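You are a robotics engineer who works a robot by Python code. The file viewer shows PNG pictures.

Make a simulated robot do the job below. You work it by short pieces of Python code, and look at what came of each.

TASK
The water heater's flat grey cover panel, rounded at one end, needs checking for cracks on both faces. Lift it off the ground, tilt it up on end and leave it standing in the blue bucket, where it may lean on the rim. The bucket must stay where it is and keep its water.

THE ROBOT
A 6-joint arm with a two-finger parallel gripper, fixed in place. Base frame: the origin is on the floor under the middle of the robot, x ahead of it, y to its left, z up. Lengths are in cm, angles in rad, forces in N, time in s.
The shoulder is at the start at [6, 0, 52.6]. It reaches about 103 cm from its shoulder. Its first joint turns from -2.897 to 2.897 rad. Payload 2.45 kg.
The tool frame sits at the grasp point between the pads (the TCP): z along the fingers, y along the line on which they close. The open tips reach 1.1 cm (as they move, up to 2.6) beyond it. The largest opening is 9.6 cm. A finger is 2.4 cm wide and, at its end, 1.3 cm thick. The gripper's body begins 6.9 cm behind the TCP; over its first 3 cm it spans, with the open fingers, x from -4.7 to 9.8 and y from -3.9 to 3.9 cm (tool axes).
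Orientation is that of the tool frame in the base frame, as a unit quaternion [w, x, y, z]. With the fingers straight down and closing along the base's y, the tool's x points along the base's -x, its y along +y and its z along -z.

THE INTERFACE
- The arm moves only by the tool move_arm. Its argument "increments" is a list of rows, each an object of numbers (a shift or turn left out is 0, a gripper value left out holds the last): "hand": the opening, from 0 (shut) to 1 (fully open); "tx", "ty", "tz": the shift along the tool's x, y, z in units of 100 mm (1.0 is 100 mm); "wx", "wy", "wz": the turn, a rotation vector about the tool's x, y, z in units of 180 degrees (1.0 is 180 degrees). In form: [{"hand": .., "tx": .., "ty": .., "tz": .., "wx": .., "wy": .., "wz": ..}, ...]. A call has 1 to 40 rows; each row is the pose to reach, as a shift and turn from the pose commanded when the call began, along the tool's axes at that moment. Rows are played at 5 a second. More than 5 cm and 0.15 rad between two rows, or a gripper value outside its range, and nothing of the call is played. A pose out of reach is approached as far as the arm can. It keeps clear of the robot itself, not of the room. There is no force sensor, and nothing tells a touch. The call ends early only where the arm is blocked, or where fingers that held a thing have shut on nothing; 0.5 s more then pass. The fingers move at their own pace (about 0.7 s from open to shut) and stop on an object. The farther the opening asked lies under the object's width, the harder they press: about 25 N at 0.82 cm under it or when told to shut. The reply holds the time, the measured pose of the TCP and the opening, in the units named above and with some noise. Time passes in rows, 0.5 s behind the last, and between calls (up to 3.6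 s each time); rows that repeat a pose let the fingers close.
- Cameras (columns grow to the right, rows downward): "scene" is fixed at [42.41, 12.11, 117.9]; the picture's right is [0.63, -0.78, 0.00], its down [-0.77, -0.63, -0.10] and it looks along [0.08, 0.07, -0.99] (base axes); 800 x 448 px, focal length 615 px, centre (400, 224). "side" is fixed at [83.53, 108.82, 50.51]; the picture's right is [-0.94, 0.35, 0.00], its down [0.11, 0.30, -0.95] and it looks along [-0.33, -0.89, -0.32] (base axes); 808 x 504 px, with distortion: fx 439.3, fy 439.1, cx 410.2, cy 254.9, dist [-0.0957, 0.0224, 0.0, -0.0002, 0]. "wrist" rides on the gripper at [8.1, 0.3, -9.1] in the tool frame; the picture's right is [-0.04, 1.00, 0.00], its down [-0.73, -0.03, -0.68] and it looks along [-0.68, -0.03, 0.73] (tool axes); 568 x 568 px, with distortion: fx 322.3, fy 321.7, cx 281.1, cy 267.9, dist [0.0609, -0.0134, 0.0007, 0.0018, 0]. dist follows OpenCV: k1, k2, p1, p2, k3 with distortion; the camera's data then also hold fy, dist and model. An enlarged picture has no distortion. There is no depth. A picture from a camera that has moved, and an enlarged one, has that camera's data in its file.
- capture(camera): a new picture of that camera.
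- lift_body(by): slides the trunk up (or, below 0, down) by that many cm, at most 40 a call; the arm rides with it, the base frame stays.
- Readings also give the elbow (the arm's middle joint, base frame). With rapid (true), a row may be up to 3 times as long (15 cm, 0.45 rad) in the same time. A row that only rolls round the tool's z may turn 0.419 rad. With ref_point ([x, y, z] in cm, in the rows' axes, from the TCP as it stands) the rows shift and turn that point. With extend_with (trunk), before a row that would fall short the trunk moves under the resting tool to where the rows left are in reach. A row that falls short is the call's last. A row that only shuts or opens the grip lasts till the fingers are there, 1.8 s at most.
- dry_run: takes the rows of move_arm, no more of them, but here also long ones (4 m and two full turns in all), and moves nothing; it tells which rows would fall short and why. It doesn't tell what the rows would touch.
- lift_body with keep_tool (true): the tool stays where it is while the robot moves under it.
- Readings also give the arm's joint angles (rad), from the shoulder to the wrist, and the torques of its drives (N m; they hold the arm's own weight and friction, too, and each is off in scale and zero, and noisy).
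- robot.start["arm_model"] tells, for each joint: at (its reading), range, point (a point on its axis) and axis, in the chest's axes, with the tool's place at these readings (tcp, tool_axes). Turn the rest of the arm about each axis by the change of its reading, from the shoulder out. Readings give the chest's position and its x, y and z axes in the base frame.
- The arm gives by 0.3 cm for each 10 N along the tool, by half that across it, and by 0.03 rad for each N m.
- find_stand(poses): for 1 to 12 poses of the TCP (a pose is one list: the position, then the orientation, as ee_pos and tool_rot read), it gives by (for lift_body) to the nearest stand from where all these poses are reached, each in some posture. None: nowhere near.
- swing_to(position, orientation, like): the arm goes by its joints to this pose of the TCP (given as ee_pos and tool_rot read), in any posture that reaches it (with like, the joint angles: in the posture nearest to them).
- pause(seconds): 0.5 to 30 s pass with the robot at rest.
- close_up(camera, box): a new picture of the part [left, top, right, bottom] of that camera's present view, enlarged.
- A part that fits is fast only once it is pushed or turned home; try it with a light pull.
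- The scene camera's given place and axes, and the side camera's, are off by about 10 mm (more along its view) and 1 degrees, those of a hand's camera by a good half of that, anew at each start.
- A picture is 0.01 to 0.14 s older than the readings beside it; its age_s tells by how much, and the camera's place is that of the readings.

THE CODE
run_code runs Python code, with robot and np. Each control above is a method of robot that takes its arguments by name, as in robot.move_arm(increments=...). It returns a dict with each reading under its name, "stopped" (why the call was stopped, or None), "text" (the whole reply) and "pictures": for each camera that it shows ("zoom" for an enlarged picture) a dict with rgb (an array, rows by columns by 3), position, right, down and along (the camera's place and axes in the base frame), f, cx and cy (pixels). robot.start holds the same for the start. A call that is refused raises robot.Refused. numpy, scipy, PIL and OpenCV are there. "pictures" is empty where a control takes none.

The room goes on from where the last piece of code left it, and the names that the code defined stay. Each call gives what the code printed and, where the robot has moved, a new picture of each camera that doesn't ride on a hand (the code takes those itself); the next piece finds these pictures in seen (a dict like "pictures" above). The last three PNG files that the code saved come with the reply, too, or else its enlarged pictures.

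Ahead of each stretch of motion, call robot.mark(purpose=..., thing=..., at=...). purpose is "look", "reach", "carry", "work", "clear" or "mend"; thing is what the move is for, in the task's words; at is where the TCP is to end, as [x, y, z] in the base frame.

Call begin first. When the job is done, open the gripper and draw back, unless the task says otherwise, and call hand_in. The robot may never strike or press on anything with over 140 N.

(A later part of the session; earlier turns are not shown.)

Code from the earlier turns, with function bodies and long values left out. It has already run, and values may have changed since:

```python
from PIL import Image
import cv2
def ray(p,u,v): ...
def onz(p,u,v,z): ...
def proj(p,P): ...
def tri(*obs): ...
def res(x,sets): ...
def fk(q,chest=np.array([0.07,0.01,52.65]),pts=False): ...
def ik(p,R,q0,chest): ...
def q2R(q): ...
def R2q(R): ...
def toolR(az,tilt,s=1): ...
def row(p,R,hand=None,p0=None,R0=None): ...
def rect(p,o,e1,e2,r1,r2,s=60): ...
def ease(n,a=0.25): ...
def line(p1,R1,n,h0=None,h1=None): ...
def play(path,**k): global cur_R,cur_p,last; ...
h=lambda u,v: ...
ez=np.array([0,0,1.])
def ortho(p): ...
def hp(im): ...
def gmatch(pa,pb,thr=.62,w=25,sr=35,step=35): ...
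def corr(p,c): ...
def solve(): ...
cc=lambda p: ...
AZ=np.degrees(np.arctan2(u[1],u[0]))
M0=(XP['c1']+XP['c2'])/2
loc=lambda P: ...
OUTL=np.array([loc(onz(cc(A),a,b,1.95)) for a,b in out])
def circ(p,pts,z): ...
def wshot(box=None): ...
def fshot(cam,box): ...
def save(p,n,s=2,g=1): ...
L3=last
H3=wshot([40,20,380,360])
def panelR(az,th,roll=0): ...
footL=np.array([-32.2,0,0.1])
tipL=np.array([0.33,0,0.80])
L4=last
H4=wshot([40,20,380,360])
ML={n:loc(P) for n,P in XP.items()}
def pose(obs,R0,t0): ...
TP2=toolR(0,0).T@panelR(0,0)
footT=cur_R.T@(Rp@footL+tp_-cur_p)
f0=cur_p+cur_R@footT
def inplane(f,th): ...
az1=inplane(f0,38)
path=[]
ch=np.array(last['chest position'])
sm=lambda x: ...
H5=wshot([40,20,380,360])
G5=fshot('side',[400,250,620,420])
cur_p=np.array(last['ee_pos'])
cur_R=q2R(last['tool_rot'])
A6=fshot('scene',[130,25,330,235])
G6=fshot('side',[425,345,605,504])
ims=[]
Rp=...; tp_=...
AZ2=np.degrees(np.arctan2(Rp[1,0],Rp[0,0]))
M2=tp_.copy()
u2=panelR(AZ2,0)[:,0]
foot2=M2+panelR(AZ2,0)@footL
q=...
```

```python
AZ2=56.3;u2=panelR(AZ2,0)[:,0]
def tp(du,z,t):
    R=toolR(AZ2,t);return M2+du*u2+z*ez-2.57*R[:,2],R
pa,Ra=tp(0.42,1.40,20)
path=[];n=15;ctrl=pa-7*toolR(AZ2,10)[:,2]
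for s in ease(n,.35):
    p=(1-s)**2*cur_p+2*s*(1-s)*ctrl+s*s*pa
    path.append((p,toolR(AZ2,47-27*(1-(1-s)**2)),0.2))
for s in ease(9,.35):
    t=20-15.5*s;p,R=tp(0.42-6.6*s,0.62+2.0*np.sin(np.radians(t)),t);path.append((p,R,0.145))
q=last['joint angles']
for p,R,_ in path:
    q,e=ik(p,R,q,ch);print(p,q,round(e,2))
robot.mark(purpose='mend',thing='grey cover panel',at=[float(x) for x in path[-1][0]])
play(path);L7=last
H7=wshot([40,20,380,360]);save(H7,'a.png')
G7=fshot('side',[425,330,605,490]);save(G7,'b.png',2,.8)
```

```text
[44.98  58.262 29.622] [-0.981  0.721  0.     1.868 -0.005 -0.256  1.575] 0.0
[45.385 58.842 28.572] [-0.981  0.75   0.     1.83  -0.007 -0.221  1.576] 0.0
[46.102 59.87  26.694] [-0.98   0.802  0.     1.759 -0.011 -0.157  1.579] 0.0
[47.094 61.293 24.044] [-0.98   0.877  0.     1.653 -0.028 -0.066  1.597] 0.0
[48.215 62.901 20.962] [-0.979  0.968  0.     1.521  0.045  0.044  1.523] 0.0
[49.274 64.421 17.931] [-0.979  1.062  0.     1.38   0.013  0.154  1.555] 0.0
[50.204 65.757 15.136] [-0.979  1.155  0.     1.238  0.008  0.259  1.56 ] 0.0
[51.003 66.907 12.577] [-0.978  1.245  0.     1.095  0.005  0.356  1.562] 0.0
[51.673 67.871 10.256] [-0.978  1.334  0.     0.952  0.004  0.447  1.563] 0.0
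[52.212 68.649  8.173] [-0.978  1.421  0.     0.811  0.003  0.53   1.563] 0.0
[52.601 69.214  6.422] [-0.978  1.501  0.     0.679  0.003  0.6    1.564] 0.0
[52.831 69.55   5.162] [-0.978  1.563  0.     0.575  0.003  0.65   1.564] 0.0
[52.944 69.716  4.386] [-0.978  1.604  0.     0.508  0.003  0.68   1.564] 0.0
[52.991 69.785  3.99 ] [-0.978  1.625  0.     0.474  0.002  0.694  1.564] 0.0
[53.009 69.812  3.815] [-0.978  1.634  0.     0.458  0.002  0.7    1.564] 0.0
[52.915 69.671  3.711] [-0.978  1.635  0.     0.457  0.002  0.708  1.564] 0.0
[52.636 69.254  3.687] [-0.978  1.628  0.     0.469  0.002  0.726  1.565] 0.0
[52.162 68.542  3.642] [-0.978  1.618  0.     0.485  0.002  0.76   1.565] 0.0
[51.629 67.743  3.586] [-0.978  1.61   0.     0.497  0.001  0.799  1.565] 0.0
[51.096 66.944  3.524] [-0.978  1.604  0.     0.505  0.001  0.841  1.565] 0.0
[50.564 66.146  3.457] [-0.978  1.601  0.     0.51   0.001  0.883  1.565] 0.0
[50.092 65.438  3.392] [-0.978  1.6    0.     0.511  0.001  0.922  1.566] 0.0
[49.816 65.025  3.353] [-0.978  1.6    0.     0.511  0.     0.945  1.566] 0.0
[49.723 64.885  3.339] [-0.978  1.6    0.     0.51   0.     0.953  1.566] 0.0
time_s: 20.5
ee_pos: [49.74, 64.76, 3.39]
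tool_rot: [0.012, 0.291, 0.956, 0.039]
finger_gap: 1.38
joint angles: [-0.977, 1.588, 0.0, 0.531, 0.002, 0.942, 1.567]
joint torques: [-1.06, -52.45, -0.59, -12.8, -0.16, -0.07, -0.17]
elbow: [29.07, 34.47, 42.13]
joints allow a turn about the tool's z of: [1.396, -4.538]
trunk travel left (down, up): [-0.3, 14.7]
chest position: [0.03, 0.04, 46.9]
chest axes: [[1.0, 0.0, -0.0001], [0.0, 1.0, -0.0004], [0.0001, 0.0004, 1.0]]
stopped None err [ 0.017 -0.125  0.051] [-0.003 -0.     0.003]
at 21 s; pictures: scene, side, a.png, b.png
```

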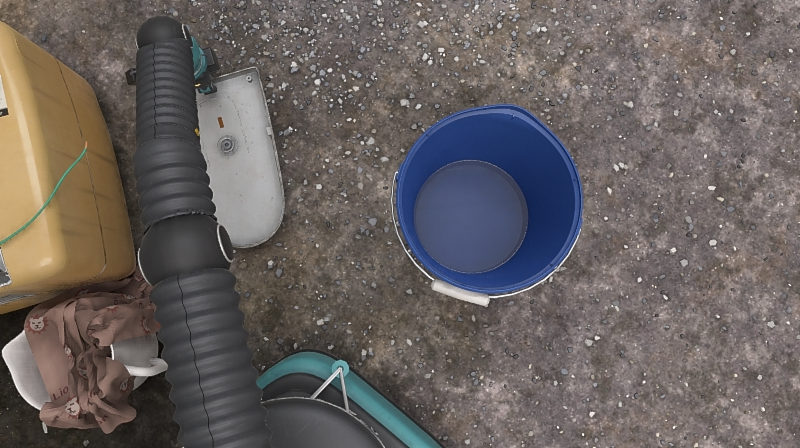

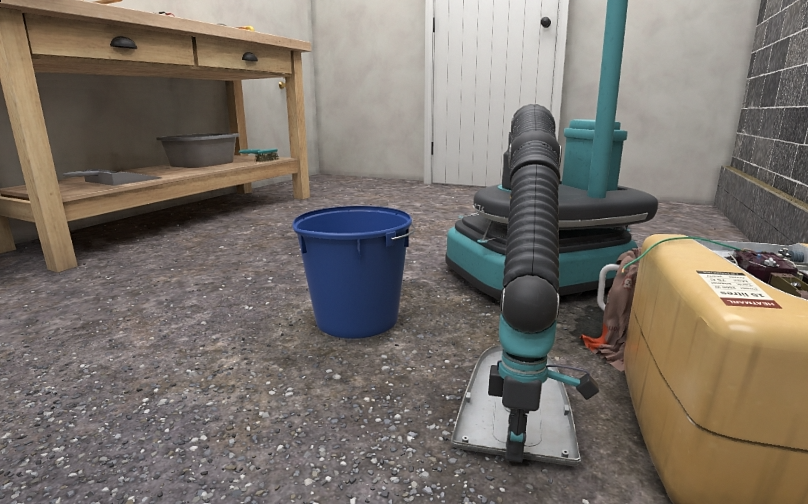

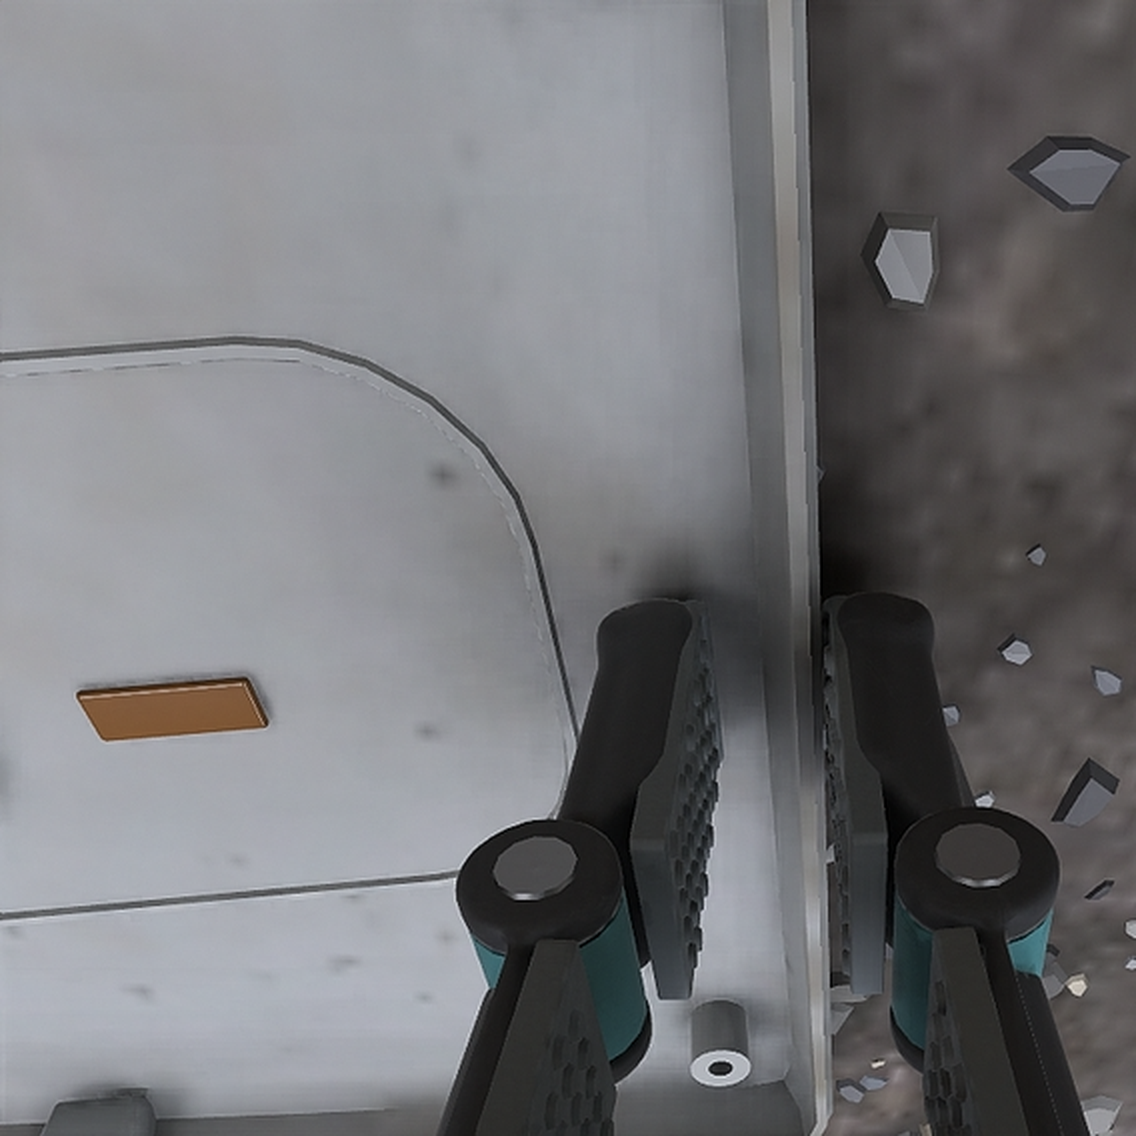

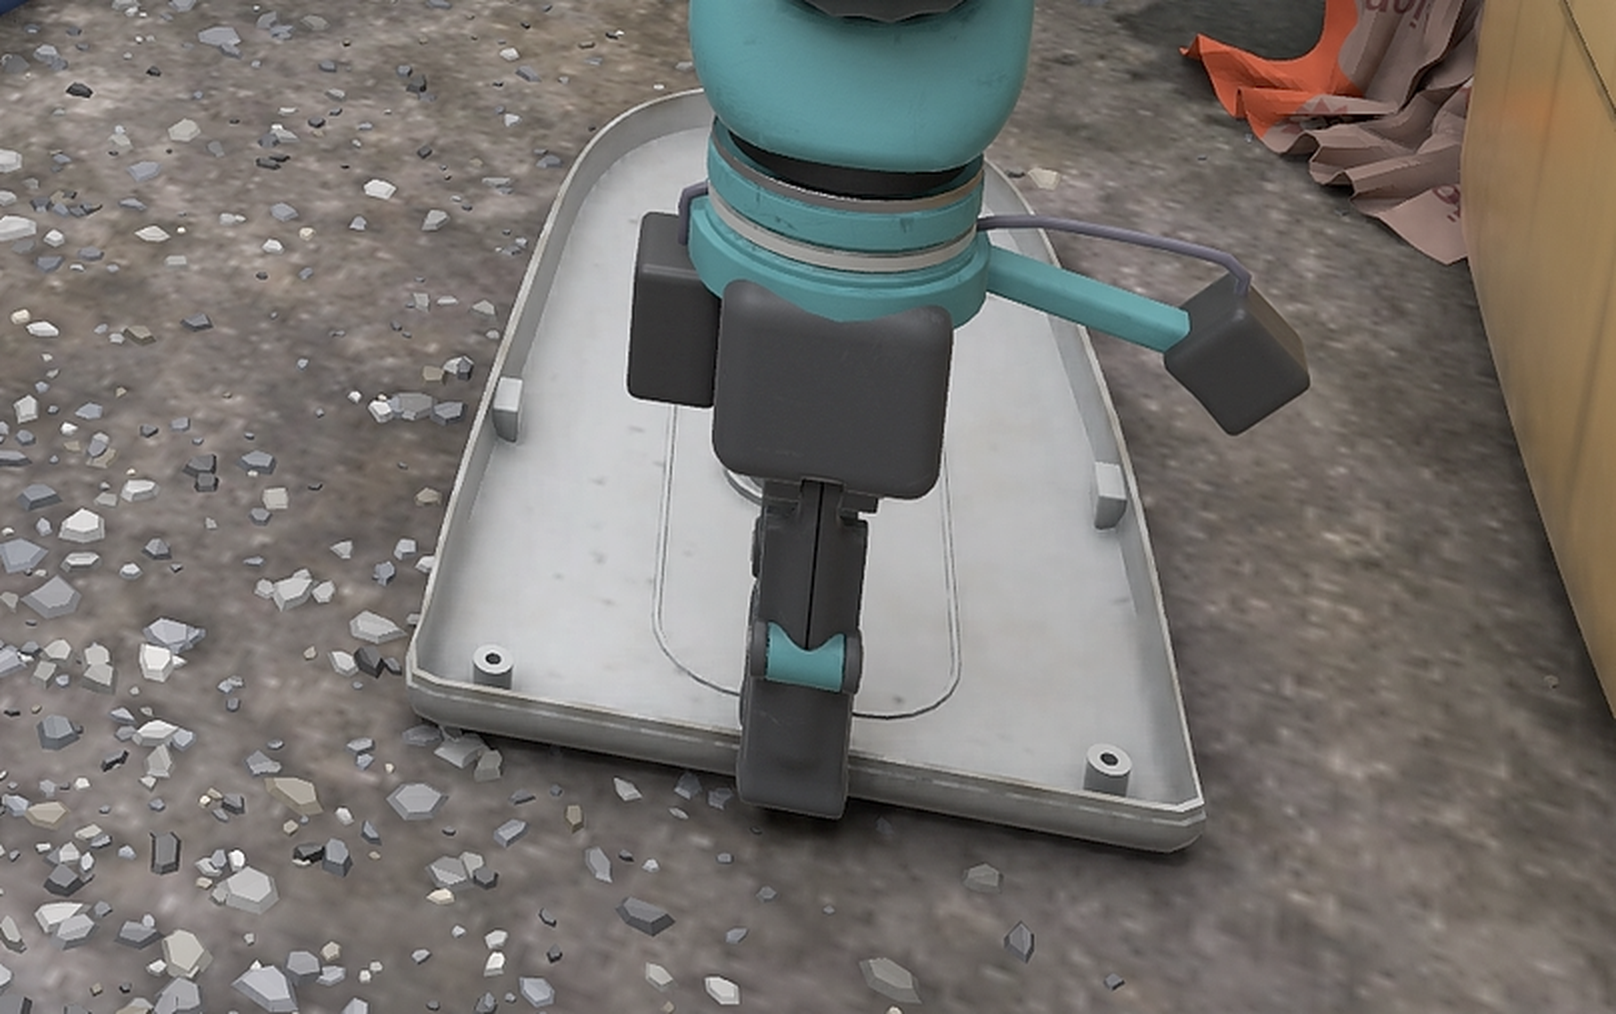

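```python
Rp,tp_=pose([('s1',H7,*h(443,474)),('s2',H7,*h(428,732)),('s3',H7,*h(613,561)),('orange',H7,*h(175,710)),('boss1',H7,*h(720,1068)),
 ('boss1',G7,*h(493,659)),('boss2',G7,*h(1109,759))],panelR(56,0),M2)
pg,Rg=tp(0.42-6.6+0.38,0.38,4.0)
robot.mark(purpose='mend',thing='grey cover panel',at=[float(x) for x in pg])
play([(pg,Rg,0.145),(pg,Rg,0.0)]);L8=last
def wfeat(p,Rp,t,ref=(H7,{'s1':h(443,474),'s2':h(428,732),'orange':h(175,710)})):
    o=[]
    g=lambda im:(lambda a:cv2.GaussianBlur(a,(0,0),1.2)-cv2.GaussianBlur(a,(0,0),8))(cv2.cvtColor(im,cv2.COLOR_RGB2GRAY).astype(np.float32))
    im=g(p['rgb'])
    for n in ('s1','s2'):
        a,b=proj(cc(p),Rp@ML[n]+t)[0].round().astype(int);w=im[b-9:b+10,a-7:a+8];y,x=np.unravel_index(w.argmin(),w.shape);o.append((n,p,a-7+x,b-9+y))
    return o
H8=wshot([40,20,380,360]);save(H8,'a.png')
G8=fshot('side',[425,330,605,490]);save(G8,'b.png',2,.8)
```

```text
fit 0.7 az,tilt,roll [57.044  1.022  0.089] rel [ 0.906 -3.654  0.177] tip in panel [-0.181 -0.045  0.95 ] foot [32.412 38.109 -0.592]
time_s: 21.4
ee_pos: [49.81, 65.15, 3.03]
tool_rot: [0.008, 0.29, 0.956, 0.032]
finger_gap: 0.52
joint angles: [-0.977, 1.662, 0.0, 0.382, 0.003, 1.031, 1.566]
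joint torques: [-1.02, -51.23, -0.62, -12.75, -0.13, -0.11, -0.18]
elbow: [28.84, 34.23, 39.6]
joints allow a turn about the tool's z of: [1.396, -4.538]
trunk travel left (down, up): [-0.3, 14.7]
chest position: [0.03, 0.04, 46.91]
chest axes: [[1.0, 0.0, -0.0001], [0.0, 1.0, -0.0004], [0.0001, 0.0004, 1.0]]
stopped None err [-0.136 -0.07   0.086] [0.004 0.003 0.001]
at 21 s; pictures: scene, side, a.png, b.png
```

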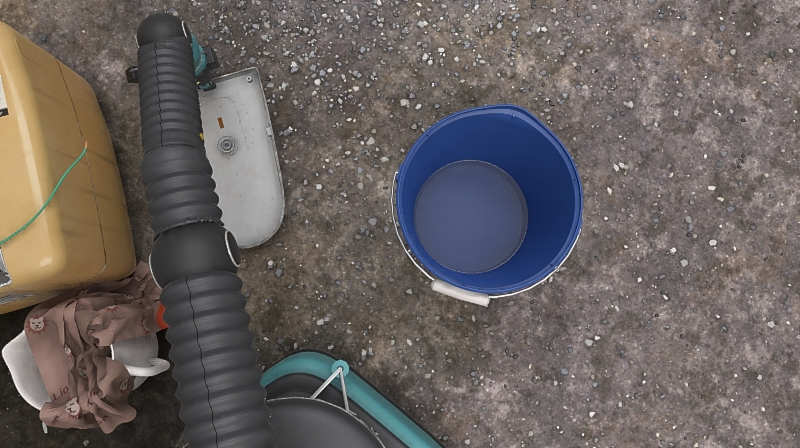

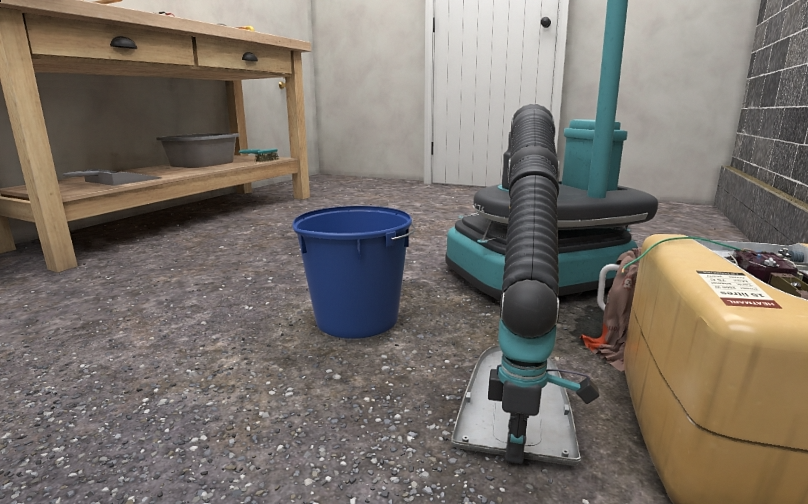

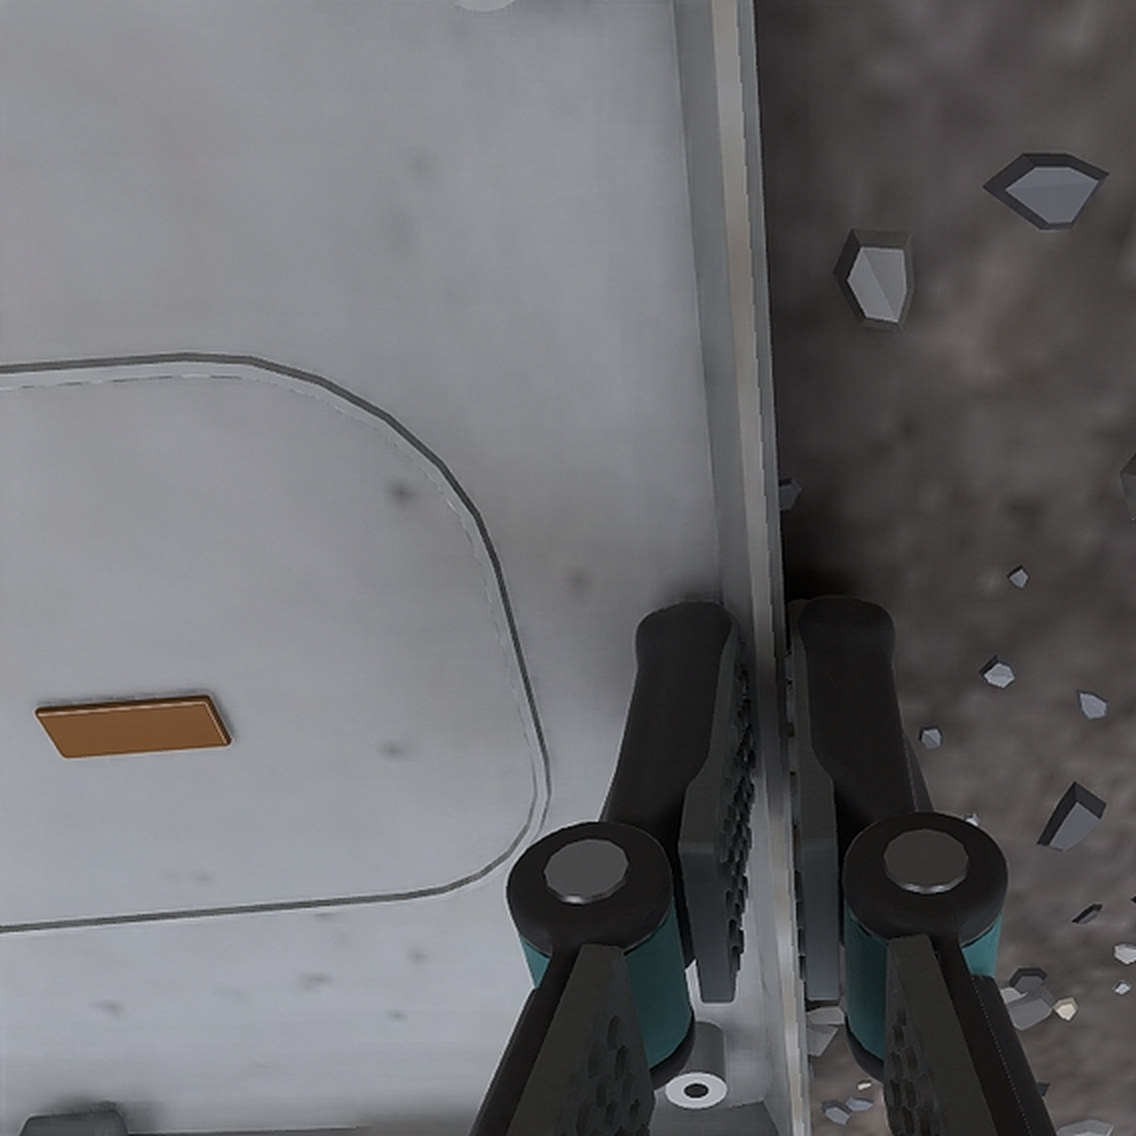

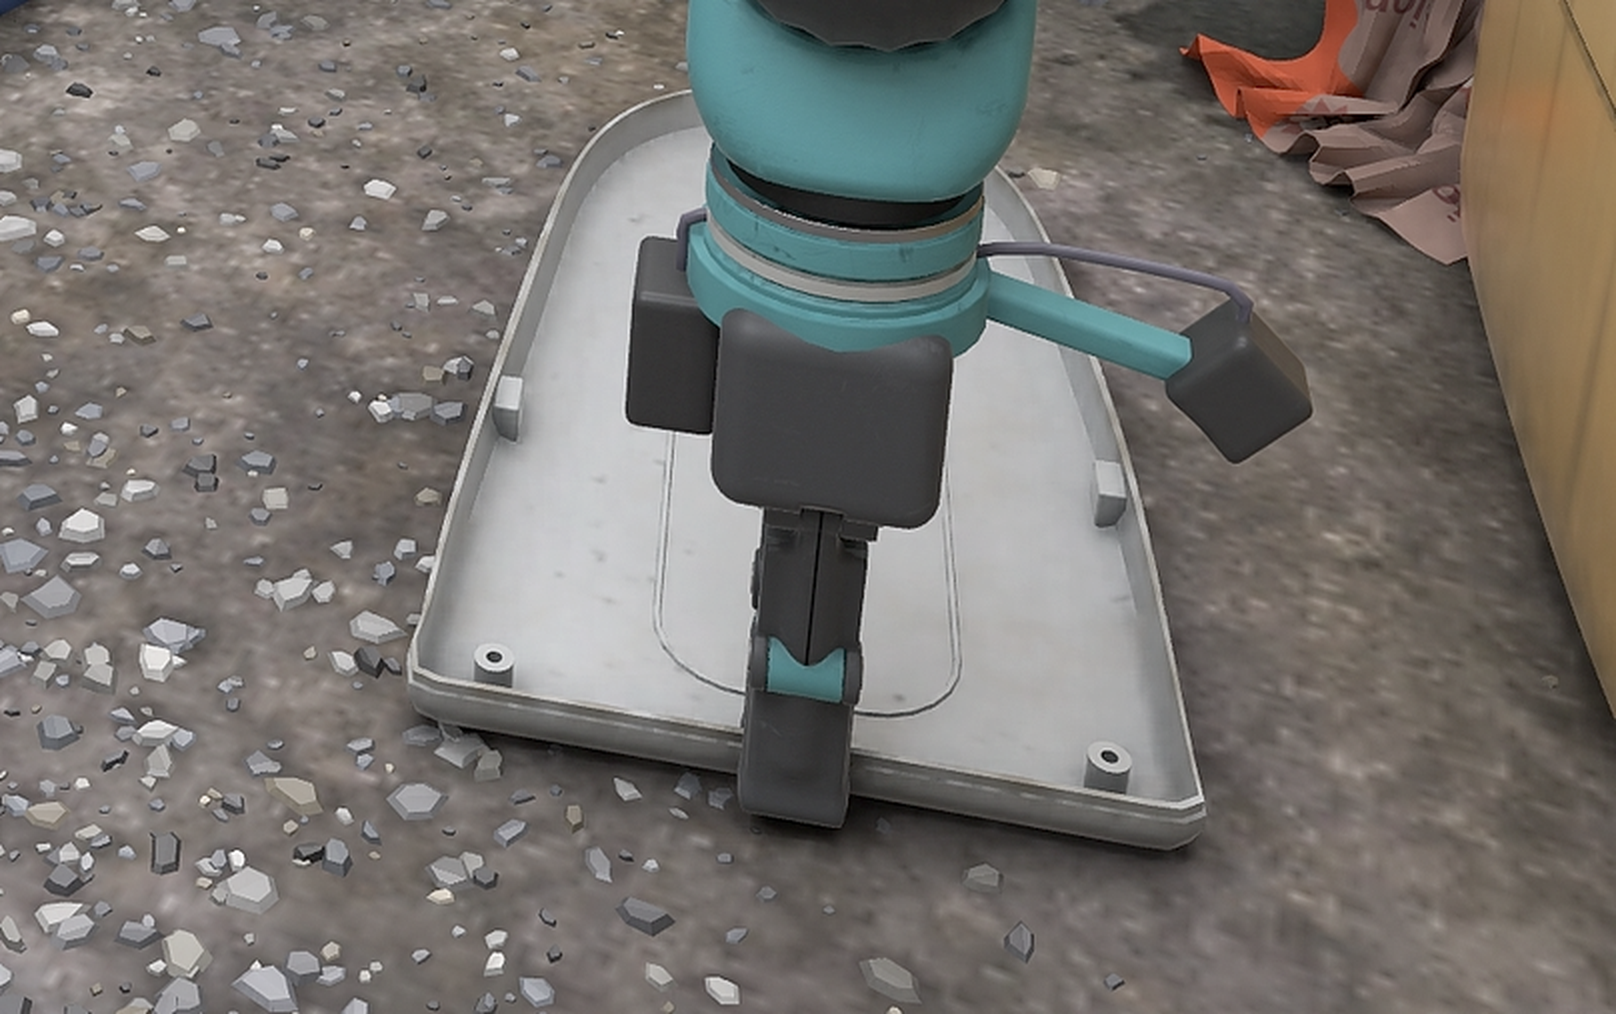

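```python
F8={'s1':h(402,493),'s2':h(392,750),'s3':h(578,581),'orange':h(136,727),'boss1':h(696,1090)}
Rp,tp_=pose([(n,H8,*a) for n,a in F8.items()]+[('boss1',G8,*h(494,657)),('boss2',G8,*h(1109,757))],panelR(56,0),M2)
print('wrist only');pose([(n,H8,*a) for n,a in F8.items()],Rp,tp_)
keep=last;last=L4
print('first try');pose([('s1',H4,*h(421,455)),('s2',H4,*h(411,706)),('s3',H4,*h(588,549)),('orange',H4,*h(172,668)),('boss1',H4,*h(698,1063))],panelR(AZ,21),M0+12*ez)
last=L3
print('first grasp');pose([('s1',H3,*h(377,510)),('s2',H3,*h(366,788)),('s3',H3,*h(561,584)),('boss1',H3,*h(698,1092))],panelR(AZ,0),M0)
last=keep
```

```text
fit 0.7 az,tilt,roll [57.092  0.841 -0.188] rel [ 0.84  -2.938 -0.32 ] tip in panel [0.388 0.112 0.624] foot [32.294 37.884 -0.537]
wrist only
fit 0.6 az,tilt,roll [57.109  0.876 -0.208] rel [ 0.857 -2.904 -0.339] tip in panel [0.393 0.12  0.633] foot [32.307 37.87  -0.565]
first try
fit 0.8 az,tilt,roll [50.027 22.124 -0.45 ] rel [ 1.134  3.286 -0.   ] tip in panel [ 0.315 -0.252  0.84 ] foot [35.019 42.283 -0.606]
first grasp
fit 0.7 az,tilt,roll [49.205  0.498 -0.159] rel [  0.575 -16.363   0.04 ] tip in panel [ 0.615 -0.038  0.961] foot [34.493 41.966 -0.356]
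at 21 s; pictures: none, as the robot has not moved
```

```python
tip0=cur_p+2.57*cur_R[:,2];LEN=32.85;fA=tip0-LEN*u2;fA[2]=0
def piv(th,t,du,dz=0,L=None):
    L=LEN if L is None else L
    R=toolR(AZ2,t);return fA+du*u2+dz*ez+panelR(AZ2,th)@np.array([L,0,0.5])-2.57*R[:,2],R,None
path=[]
for s in ease(12,.35):
    th=30*s;path.append(piv(th,th+4-2*min(1,s*2),3.9*s))
robot.mark(purpose='carry',thing='grey cover panel',at=[float(x) for x in path[-1][0]])
play(path);L9=last
def track(p,ref=H8,F=F8):
    g=lambda im:(lambda a:cv2.GaussianBlur(a,(0,0),1.)-cv2.GaussianBlur(a,(0,0),8))(cv2.cvtColor(im,cv2.COLOR_RGB2GRAY).astype(np.float32))
    a,b=g(ref['rgb']),g(p['rgb']);a=np.pad(a,80);b=np.pad(b,80);o=[]
    for n,(x,y) in F.items():
        wx,wy={'orange':(52,20),'boss1':(15,11)}.get(n,(10,10));X,Y=int(round(x))+80,int(round(y))+80;sr=20
        m=cv2.matchTemplate(b[Y-wy-sr:Y+wy+sr+1,X-wx-sr:X+wx+sr+1],a[Y-wy:Y+wy+1,X-wx:X+wx+1],cv2.TM_CCOEFF_NORMED)
        m=cv2.resize(m,None,fx=5,fy=5,interpolation=cv2.INTER_CUBIC);_,v,_,l=cv2.minMaxLoc(m);d=(np.array(l)-2)/5-sr
        print(n,d,round(v,2),end='; ')
        if v>.6:o.append((n,p,x+d[0],y+d[1]))
    print();return o
def check(name='a.png'):
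    p=wshot([40,20,380,360]);save(p,name,1)
    if last['finger_gap']<.1:return p,None,None
    R,t=pose(track(p),cur_R@TP2,cur_p+3*cur_R[:,2]);return p,R,t
H9,Rp,tp_=check()
G9=fshot('side',[400,290,620,470]);save(G9,'b.png',1,.8)
```

```text
time_s: 24.2
ee_pos: [48.88, 63.43, 19.11]
tool_rot: [0.079, 0.277, 0.921, 0.264]
finger_gap: 0.48
joint angles: [-0.976, 1.019, 0.0, 1.44, 0.047, 0.122, 1.515]
joint torques: [-0.99, -49.42, -0.38, -11.61, 0.0, -1.31, -0.21]
elbow: [27.33, 31.22, 65.26]
joints allow a turn about the tool's z of: [1.571, -4.538]
trunk travel left (down, up): [-0.3, 14.7]
chest position: [0.03, 0.04, 46.9]
chest axes: [[1.0, 0.0, -0.0001], [0.0, 1.0, -0.0004], [0.0001, 0.0004, 1.0]]
stopped None err [ 0.007 -0.181  0.073] [ 0.     0.003 -0.003]
s1 [ 2.6 -2.8] 1.0; s2 [ 2.6 -4.4] 1.0; s3 [ 1.4 -2.2] 0.98; orange [ 6.2 -6.8] 0.9; boss1 [ 0.4 -1.6] 0.97; 
fit 0.6 az,tilt,roll [57.722 31.279 -0.898] rel [ 1.038 -0.692 -0.304] tip in panel [0.299 0.057 0.762] foot [35.037 41.337 -0.508]
at 24 s; pictures: scene, side, a.png, b.png
```

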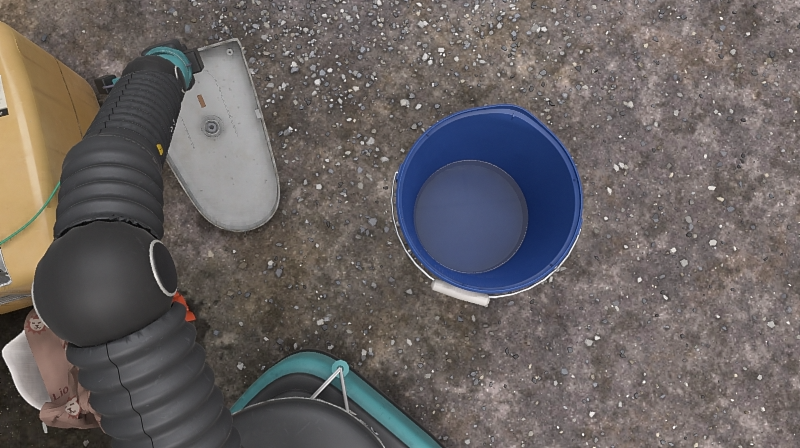

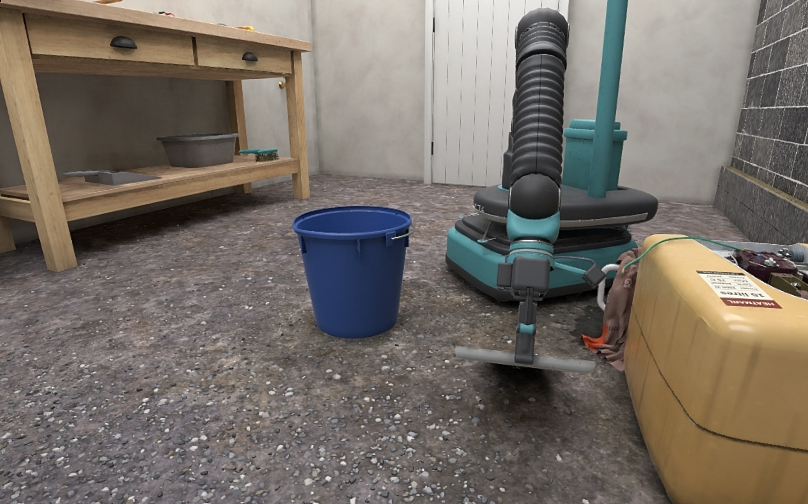

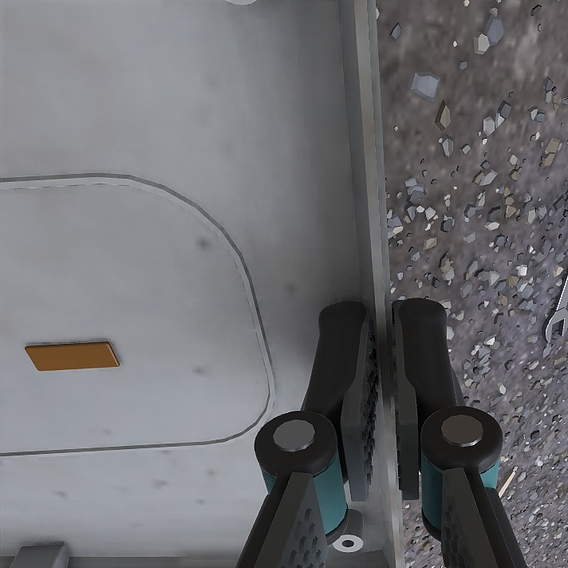

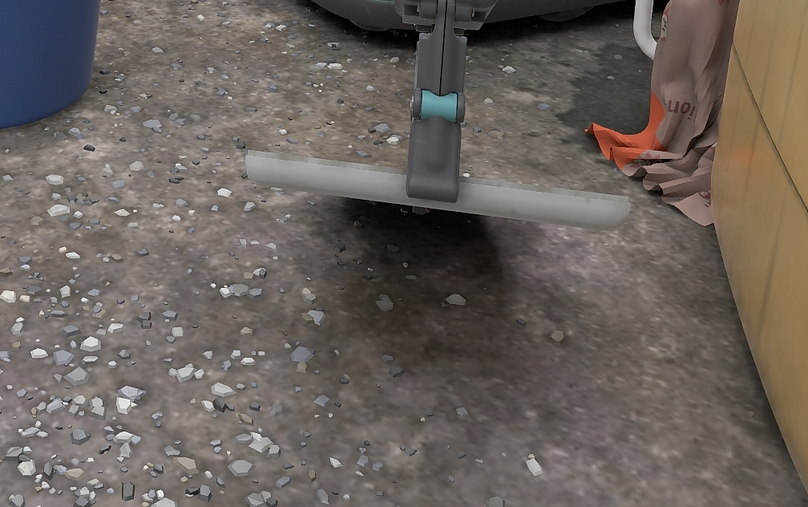

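```python
q,e=ik(cur_p,cur_R,last['joint angles'],ch);print(q,q[4]*q[5]);bias=0.5*(0.047*0.122-q[4]*np.sin(q[5]))+0.5*0.0017;print(bias)
def oop(p,R):
    w=p-22.16*R[:,2];a=np.arctan2(w[1]-0.03,w[0]-6.03);return R[:,2]@np.array([-np.sin(a),np.cos(a),0])
print(oop(cur_p,cur_R))
def piv2(th,t,du,az,dz=0):
    R=toolR(az,t);return fA+du*u2+dz*ez+panelR(az,th)@np.array([LEN,0,0.55])-2.57*R[:,2],R,None
from scipy.optimize import brentq
off=q[4]*np.sin(q[5])-oop(cur_p,cur_R)+bias
AZ3=brentq(lambda a:oop(*piv2(34,36,4.6,a)[:2])+off,50,60);print(AZ3)
path=[];q=last['joint angles']
for s in ease(15,.3):
    th=30+45*s;path.append(piv2(th,th+2,3.9+3.4*np.sin(min(1,s/.65)*np.pi/2),AZ2+(AZ3-AZ2)*min(1,s/.04)))
    q,e=ik(*path[-1][:2],q,ch);print(path[-1][0],q,round(oop(*path[-1][:2])+off,4))
```

```text
[-0.977  1.024  0.     1.435  0.024  0.124  1.542] 0.003022836668800792
0.0022094252874484393
0.002987988805456909
55.61343225303185
[48.895 63.46  19.349] [-0.976  1.015  0.     1.449  0.014  0.108  1.555] 0.0037
[48.946 63.155 19.989] [-0.974  0.997  0.     1.479 -0.028  0.072  1.602] 0.0002
[48.682 62.779 21.139] [-0.974  0.965  0.     1.534 -0.429  0.005  2.003] -0.0001
[48.244 62.153 22.69 ] [-0.975  0.923  0.     1.61   0.028 -0.092  1.546] -0.0004
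[47.649 61.297 24.331] [-0.975  0.878  0.     1.695  0.015 -0.204  1.559] -0.0008
[46.931 60.26  25.857] [-0.975  0.836  0.     1.781  0.011 -0.319  1.564] -0.0012
[46.084 59.03  27.249] [-0.976  0.799  0.     1.867  0.009 -0.44   1.566] -0.0017
[45.101 57.6   28.501] [-0.976  0.766  0.     1.954  0.008 -0.566  1.567] -0.0022
[43.982 55.967 29.607] [-0.976  0.739  0.     2.042  0.007 -0.698  1.568] -0.0027
[42.764 54.187 30.56 ] [-0.977  0.719  0.     2.128  0.007 -0.836  1.569] -0.0032
[41.516 52.363 31.353] [-0.977  0.709  0.     2.209  0.007 -0.978  1.569] -0.0037
[40.389 50.716 31.921] [-0.977  0.709  0.     2.275  0.007 -1.108  1.57 ] -0.0042
[39.58  49.534 32.246] [-0.978  0.715  0.     2.319  0.007 -1.202  1.57 ] -0.0046
[39.14  48.891 32.395] [-0.978  0.72   0.     2.342  0.007 -1.254  1.57 ] -0.0048
[38.957 48.624 32.451] [-0.978  0.722  0.     2.351  0.007 -1.276  1.57 ] -0.0049
at 24 s; pictures: none, as the robot has not moved
```

```python
path=[]
for th in (30.5,31.7,34.9,38.6,42.4,46.3,50.3,54.3,58.3,62.2,66,69.5,72.4,74.2,75):
    s=(th-30)/45;path.append(piv2(th,th+2,3.9+3.4*np.sin(min(1,s/.65)*np.pi/2),AZ2+(AZ3-AZ2)*min(1,s/.035)+0.5*s))
robot.mark(purpose='carry',thing='grey cover panel',at=[float(x) for x in path[-1][0]])
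play(path);L10=last
H10,Rp,tp_=check()
G10=fshot('side',[400,200,660,400]);save(G10,'b.png',2,.8)
```

```text
time_s: 27.6
ee_pos: [38.97, 48.58, 32.85]
tool_rot: [0.182, 0.228, 0.746, 0.598]
finger_gap: 0.48
joint angles: [-0.972, 0.716, 0.0, 2.354, -0.007, -1.278, 1.573]
joint torques: [-1.33, -29.04, -0.49, -3.3, -0.1, -0.13, -0.19]
elbow: [23.04, 25.15, 75.37]
joints allow a turn about the tool's z of: [1.396, -4.538]
trunk travel left (down, up): [-0.3, 14.7]
chest position: [0.03, 0.03, 46.91]
chest axes: [[1.0, 0.0, 0.0001], [0.0, 1.0, -0.0001], [-0.0001, 0.0001, 1.0]]
stopped None err [ 0.053 -0.071  0.399] [-0.007 -0.001  0.001]
s1 [ 2.6 -2.6] 0.97; s2 [ 2.4 -3.6] 1.0; s3 [ 1.4 -2.2] 0.98; orange [ 5.6 -5.6] 0.9; boss1 [ 0.4 -1.4] 0.94; 
fit 0.5 az,tilt,roll [60.366 75.965 -4.672] rel [ 1.107 -1.409 -0.485] tip in panel [0.558 0.173 0.593] foot [36.855 44.054  0.394]
at 28 s; pictures: scene, side, a.png, b.png
```

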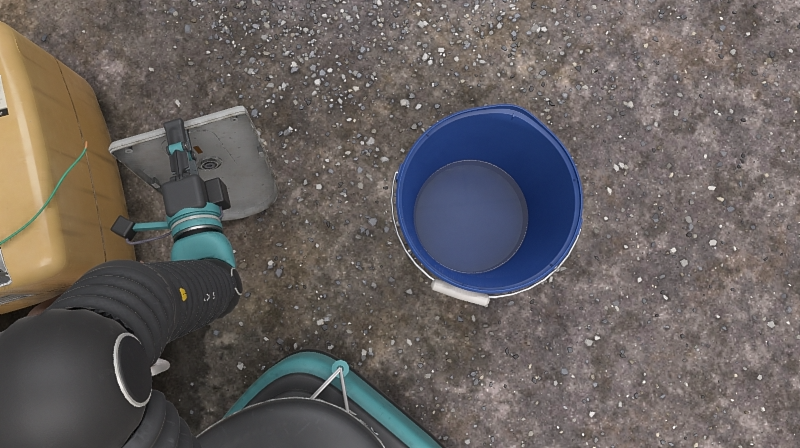

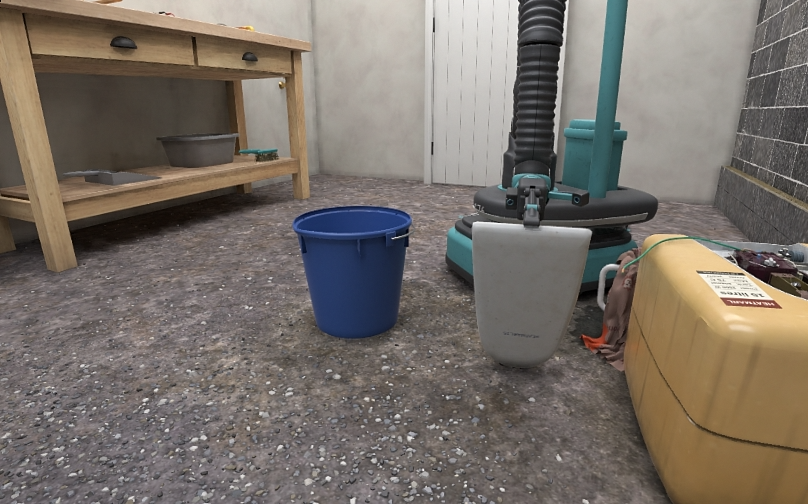

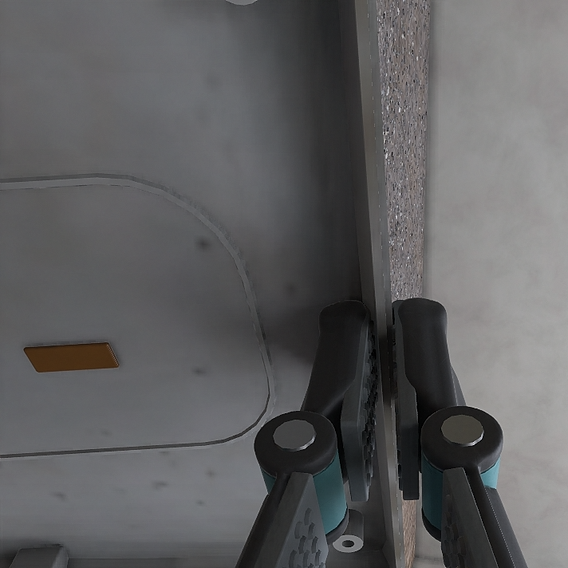

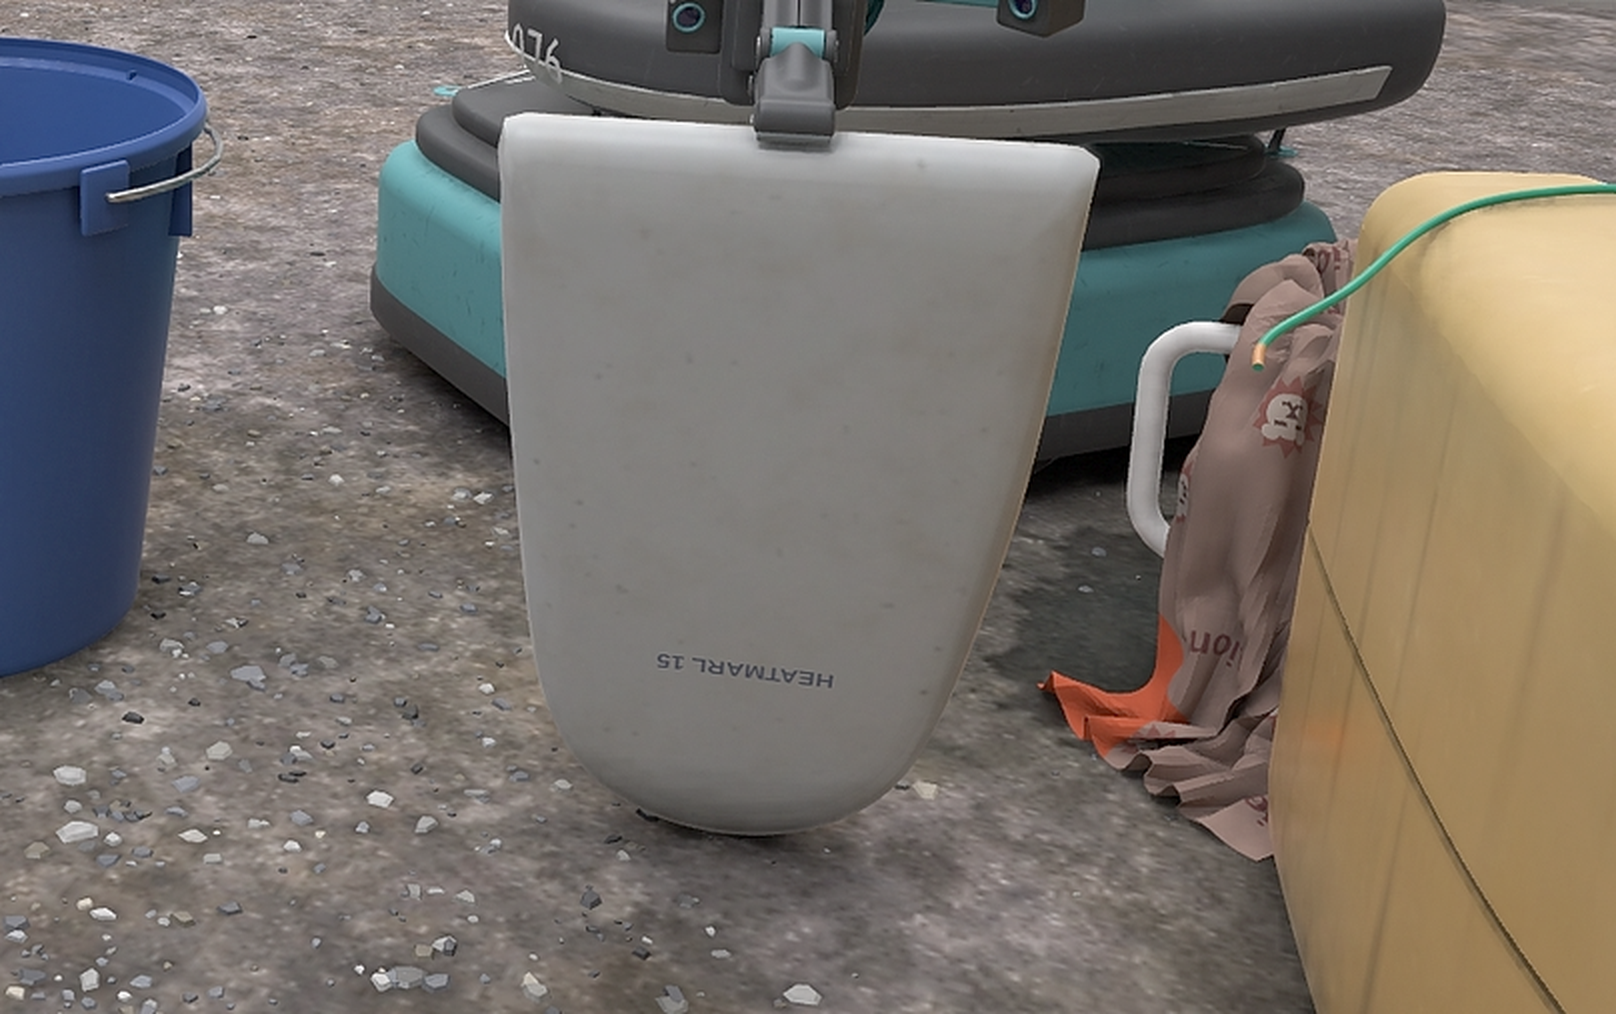

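```python
az4=AZ3+0.5;tipn=cur_p+2.57*cur_R[:,2];SH=np.array([6.03,0.03,0]);print(np.hypot(*(tipn-SH)[:2]),tipn)
path=[]
for th,t,L,du,dz in ((75.7,77.6,33.0,0,0),(77.5,79.3,33.12,0,0),(80,81.7,33.2,0,0),(82.7,84.3,33.3,.1,0),(85.2,86.7,33.35,.9,.35),(87.4,88.8,33.35,2.0,1.3),(89,90.4,33.35,3.0,2.6),(90.1,91.4,33.35,3.7,3.7),(90.6,91.9,33.35,4.0,4.3),(90.7,92,33.35,4.1,4.5)):
    LEN=L;path.append(piv2(th,t,7.3+du,az4,dz));tt=path[-1][0]+2.57*path[-1][1][:,2];print(np.hypot(*(tt-SH)[:2]),tt[2])
robot.mark(purpose='carry',thing='grey cover panel',at=[float(x) for x in path[-1][0]])
play(path);L11=last
H11,Rp,tp_=check()
G11=fshot('side',[400,180,660,390]);save(G11,'b.png',1,.8)
```

```text
61.203001852025324 [40.314 50.73  31.873]
60.85006595301274 32.113368593424205
59.86357942619971 32.45396554347815
58.45554492595761 32.79112389772212
57.01778559839707 33.09997047297874
56.374651709507816 33.629059669803745
56.195471749882714 34.640618145991425
56.26415506880074 35.954519457006164
56.323816297715524 37.04898927445691
56.33281355564365 37.64241191707589
56.374619687927776 37.84079172771669
time_s: 29.8
ee_pos: [36.19, 44.43, 37.75]
tool_rot: [0.211, 0.2, 0.665, 0.688]
finger_gap: 0.43
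joint angles: [-0.972, 0.716, 0.0, 2.499, -0.007, -1.677, 1.566]
joint torques: [-1.35, -32.22, -0.86, -5.11, -0.06, -2.28, -0.19]
elbow: [23.04, 25.15, 75.37]
joints allow a turn about the tool's z of: [1.396, -4.538]
trunk travel left (down, up): [-0.3, 14.7]
chest position: [0.03, 0.04, 46.9]
chest axes: [[1.0, 0.0, -0.0001], [0.0, 1.0, -0.0003], [0.0001, 0.0003, 1.0]]
stopped None err [ 0.012 -0.167 -0.001] [-0.001  0.002 -0.005]
s1 [ 4.2 -4.6] 0.99; s2 [ 3.6 -6.6] 0.99; s3 [ 2.4 -3.6] 0.97; orange [  9.8 -10.6] 0.82; boss1 [ 0.4 -2.4] 0.88; 
fit 0.9 az,tilt,roll [-155.826   87.237 -148.619] rel [ 1.154  0.3   -0.634] tip in panel [0.386 0.098 0.512] foot [39.365 47.491  5.313]
at 30 s; pictures: scene, side, a.png, b.png
```

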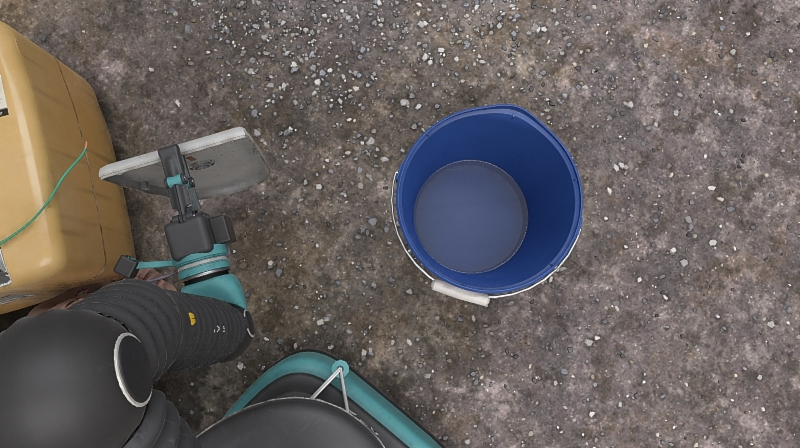

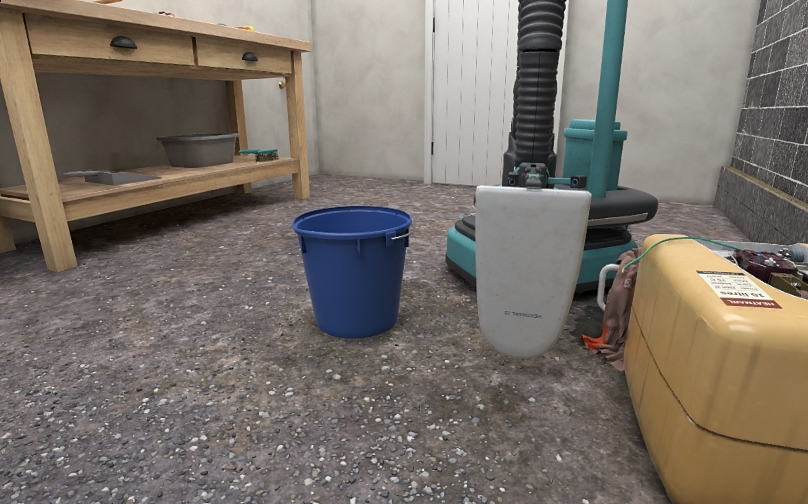

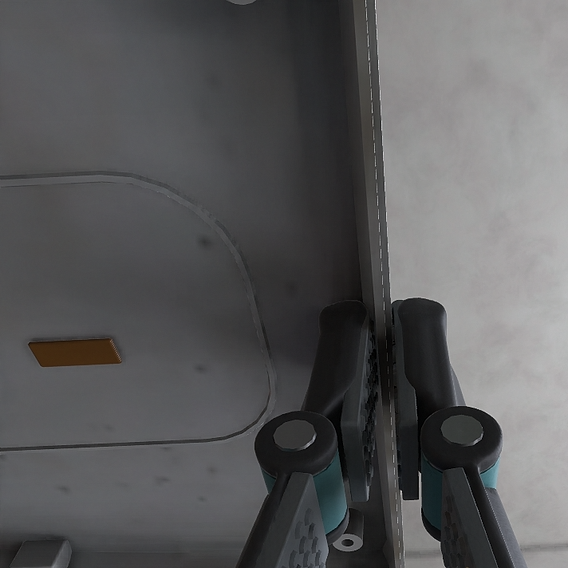

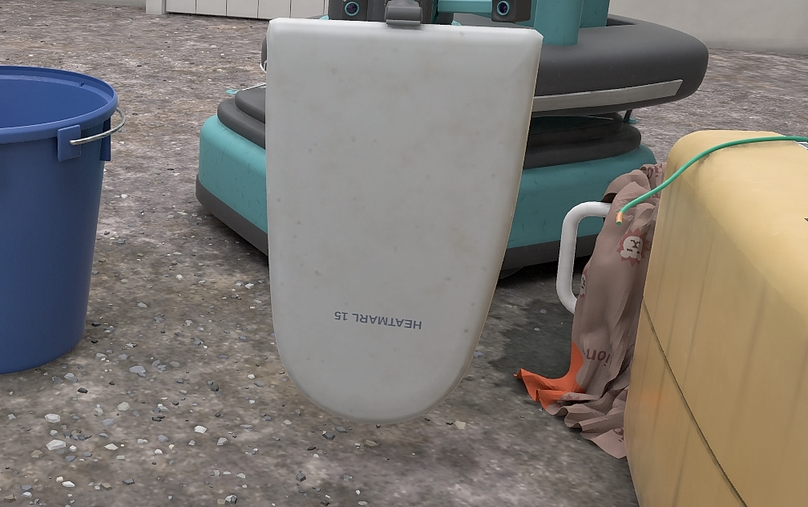

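```python
from scipy.interpolate import BSpline
BC=np.array([61.45,10.15,0]);azb=np.degrees(np.arctan2(*(BC-SH)[1::-1]));rb=np.hypot(*(BC-SH)[:2]);print(azb,rb)
tipn=cur_p+2.57*cur_R[:,2];a0=np.degrees(np.arctan2(*(tipn-SH)[1::-1]));r0=np.hypot(*(tipn-SH)[:2])
def cyl(a,r,z,t,da=0,hand=None):
    R=toolR(a+da,t);return SH+np.array([r*np.cos(np.radians(a)),r*np.sin(np.radians(a)),z])-2.57*R[:,2],R,hand
rt=rb+1.4
cp=np.array([[a0,r0,tipn[2]],[a0-1,rt,47],[49,rt,60],[36,rt,65.5],[20,rt,66],[azb,rt,64],[azb,rt,55],[azb,rt,45],[azb,rt,35.0]])
kn=np.r_[[0]*3,np.linspace(0,1,len(cp)-2),[1]*3];cv=BSpline(kn,cp,3)(np.linspace(0,1,600))
sl=np.r_[0,np.cumsum(np.linalg.norm(np.diff(cv,axis=0),axis=1))];print(sl[-1])
OL=np.vstack([np.linspace(OUTL[i],OUTL[i+1],6) for i in range(len(OUTL)-1)]);OL=np.vstack([OL,OL*[1,1,0]])*[1.008,1.02,1]
def clear(p,R):
    P=(R@TP2@(OL-[.35,0,.55]).T).T+p+2.57*R[:,2];r=np.hypot(*(P-BC)[:,:2].T);z=P[:,2]
    zc=np.minimum(z,26.3);ri=10.1+2.9*zc/24.3;ro=15.5
    return np.hypot(np.maximum(0,np.maximum(ri-r,r-ro)),z-zc).min()
path=[]
for s in ease(34,.16):
    a,r,z=[np.interp(s*sl[-1],sl,cv[:,i]) for i in range(3)]
    path.append(cyl(a,r,z,92-2*sm((s-.6)/.4),(az4-a0)*(1-s)))
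cl=np.array([clear(*x[:2]) for x in path]);print(cl.round(1))
if cl.min()>2.3:
    robot.mark(purpose='carry',thing='grey cover panel',at=[float(x) for x in path[-1][0]])
    play(path);L12=last
    H12,Rp,tp_=check()
    C12=fshot('scene',[385,95,595,310]);save(C12,'b.png',2,.8)
    G12=fshot('side',[260,140,460,350]);save(G12,'c.png',1,.8)
```

```text
10.348510090590398 56.3364074111937
88.92076375637575
[19.1 19.1 19.1 19.1 18.9 18.4 17.7 16.8 15.7 14.3 13.  11.6  9.9  8.4
  7.4  6.4  6.2  6.1  6.1  6.7  7.2  7.9  7.4  6.4  5.4  4.7  4.2  3.9
  3.5  3.2  3.   2.8  2.7  2.6]
time_s: 36.9
ee_pos: [60.4, 9.93, 35.03]
tool_rot: [0.451, 0.453, 0.544, 0.544]
finger_gap: 0.43
joint angles: [-0.176, 0.775, 0.0, 2.442, -0.007, -1.644, 1.571]
joint torques: [-0.81, -34.51, -0.79, -4.94, -0.25, -2.26, -0.15]
elbow: [37.38, 5.3, 73.64]
joints allow a turn about the tool's z of: [1.396, -4.538]
trunk travel left (down, up): [-0.3, 14.7]
chest position: [0.04, 0.03, 46.9]
chest axes: [[1.0, 0.0, -0.0002], [0.0, 1.0, -0.0002], [0.0002, 0.0002, 1.0]]
stopped None err [ 0.101 -0.01   0.03 ] [0.002 0.004 0.002]
s1 [ 4.4 -5.4] 0.98; s2 [ 4.4 -7.4] 0.99; s3 [ 2.2 -3.4] 0.97; orange [ 10.6 -11.6] 0.78; boss1 [ 0.2 -2.8] 0.88; 
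fit 0.6 az,tilt,roll [ 125.301   88.624 -115.207] rel [ 1.375  0.68  -0.47 ] tip in panel [0.333 0.088 0.585] foot [63.871  9.762  2.508]
at 37 s; pictures: scene, side, a.png, b.png, c.png
```

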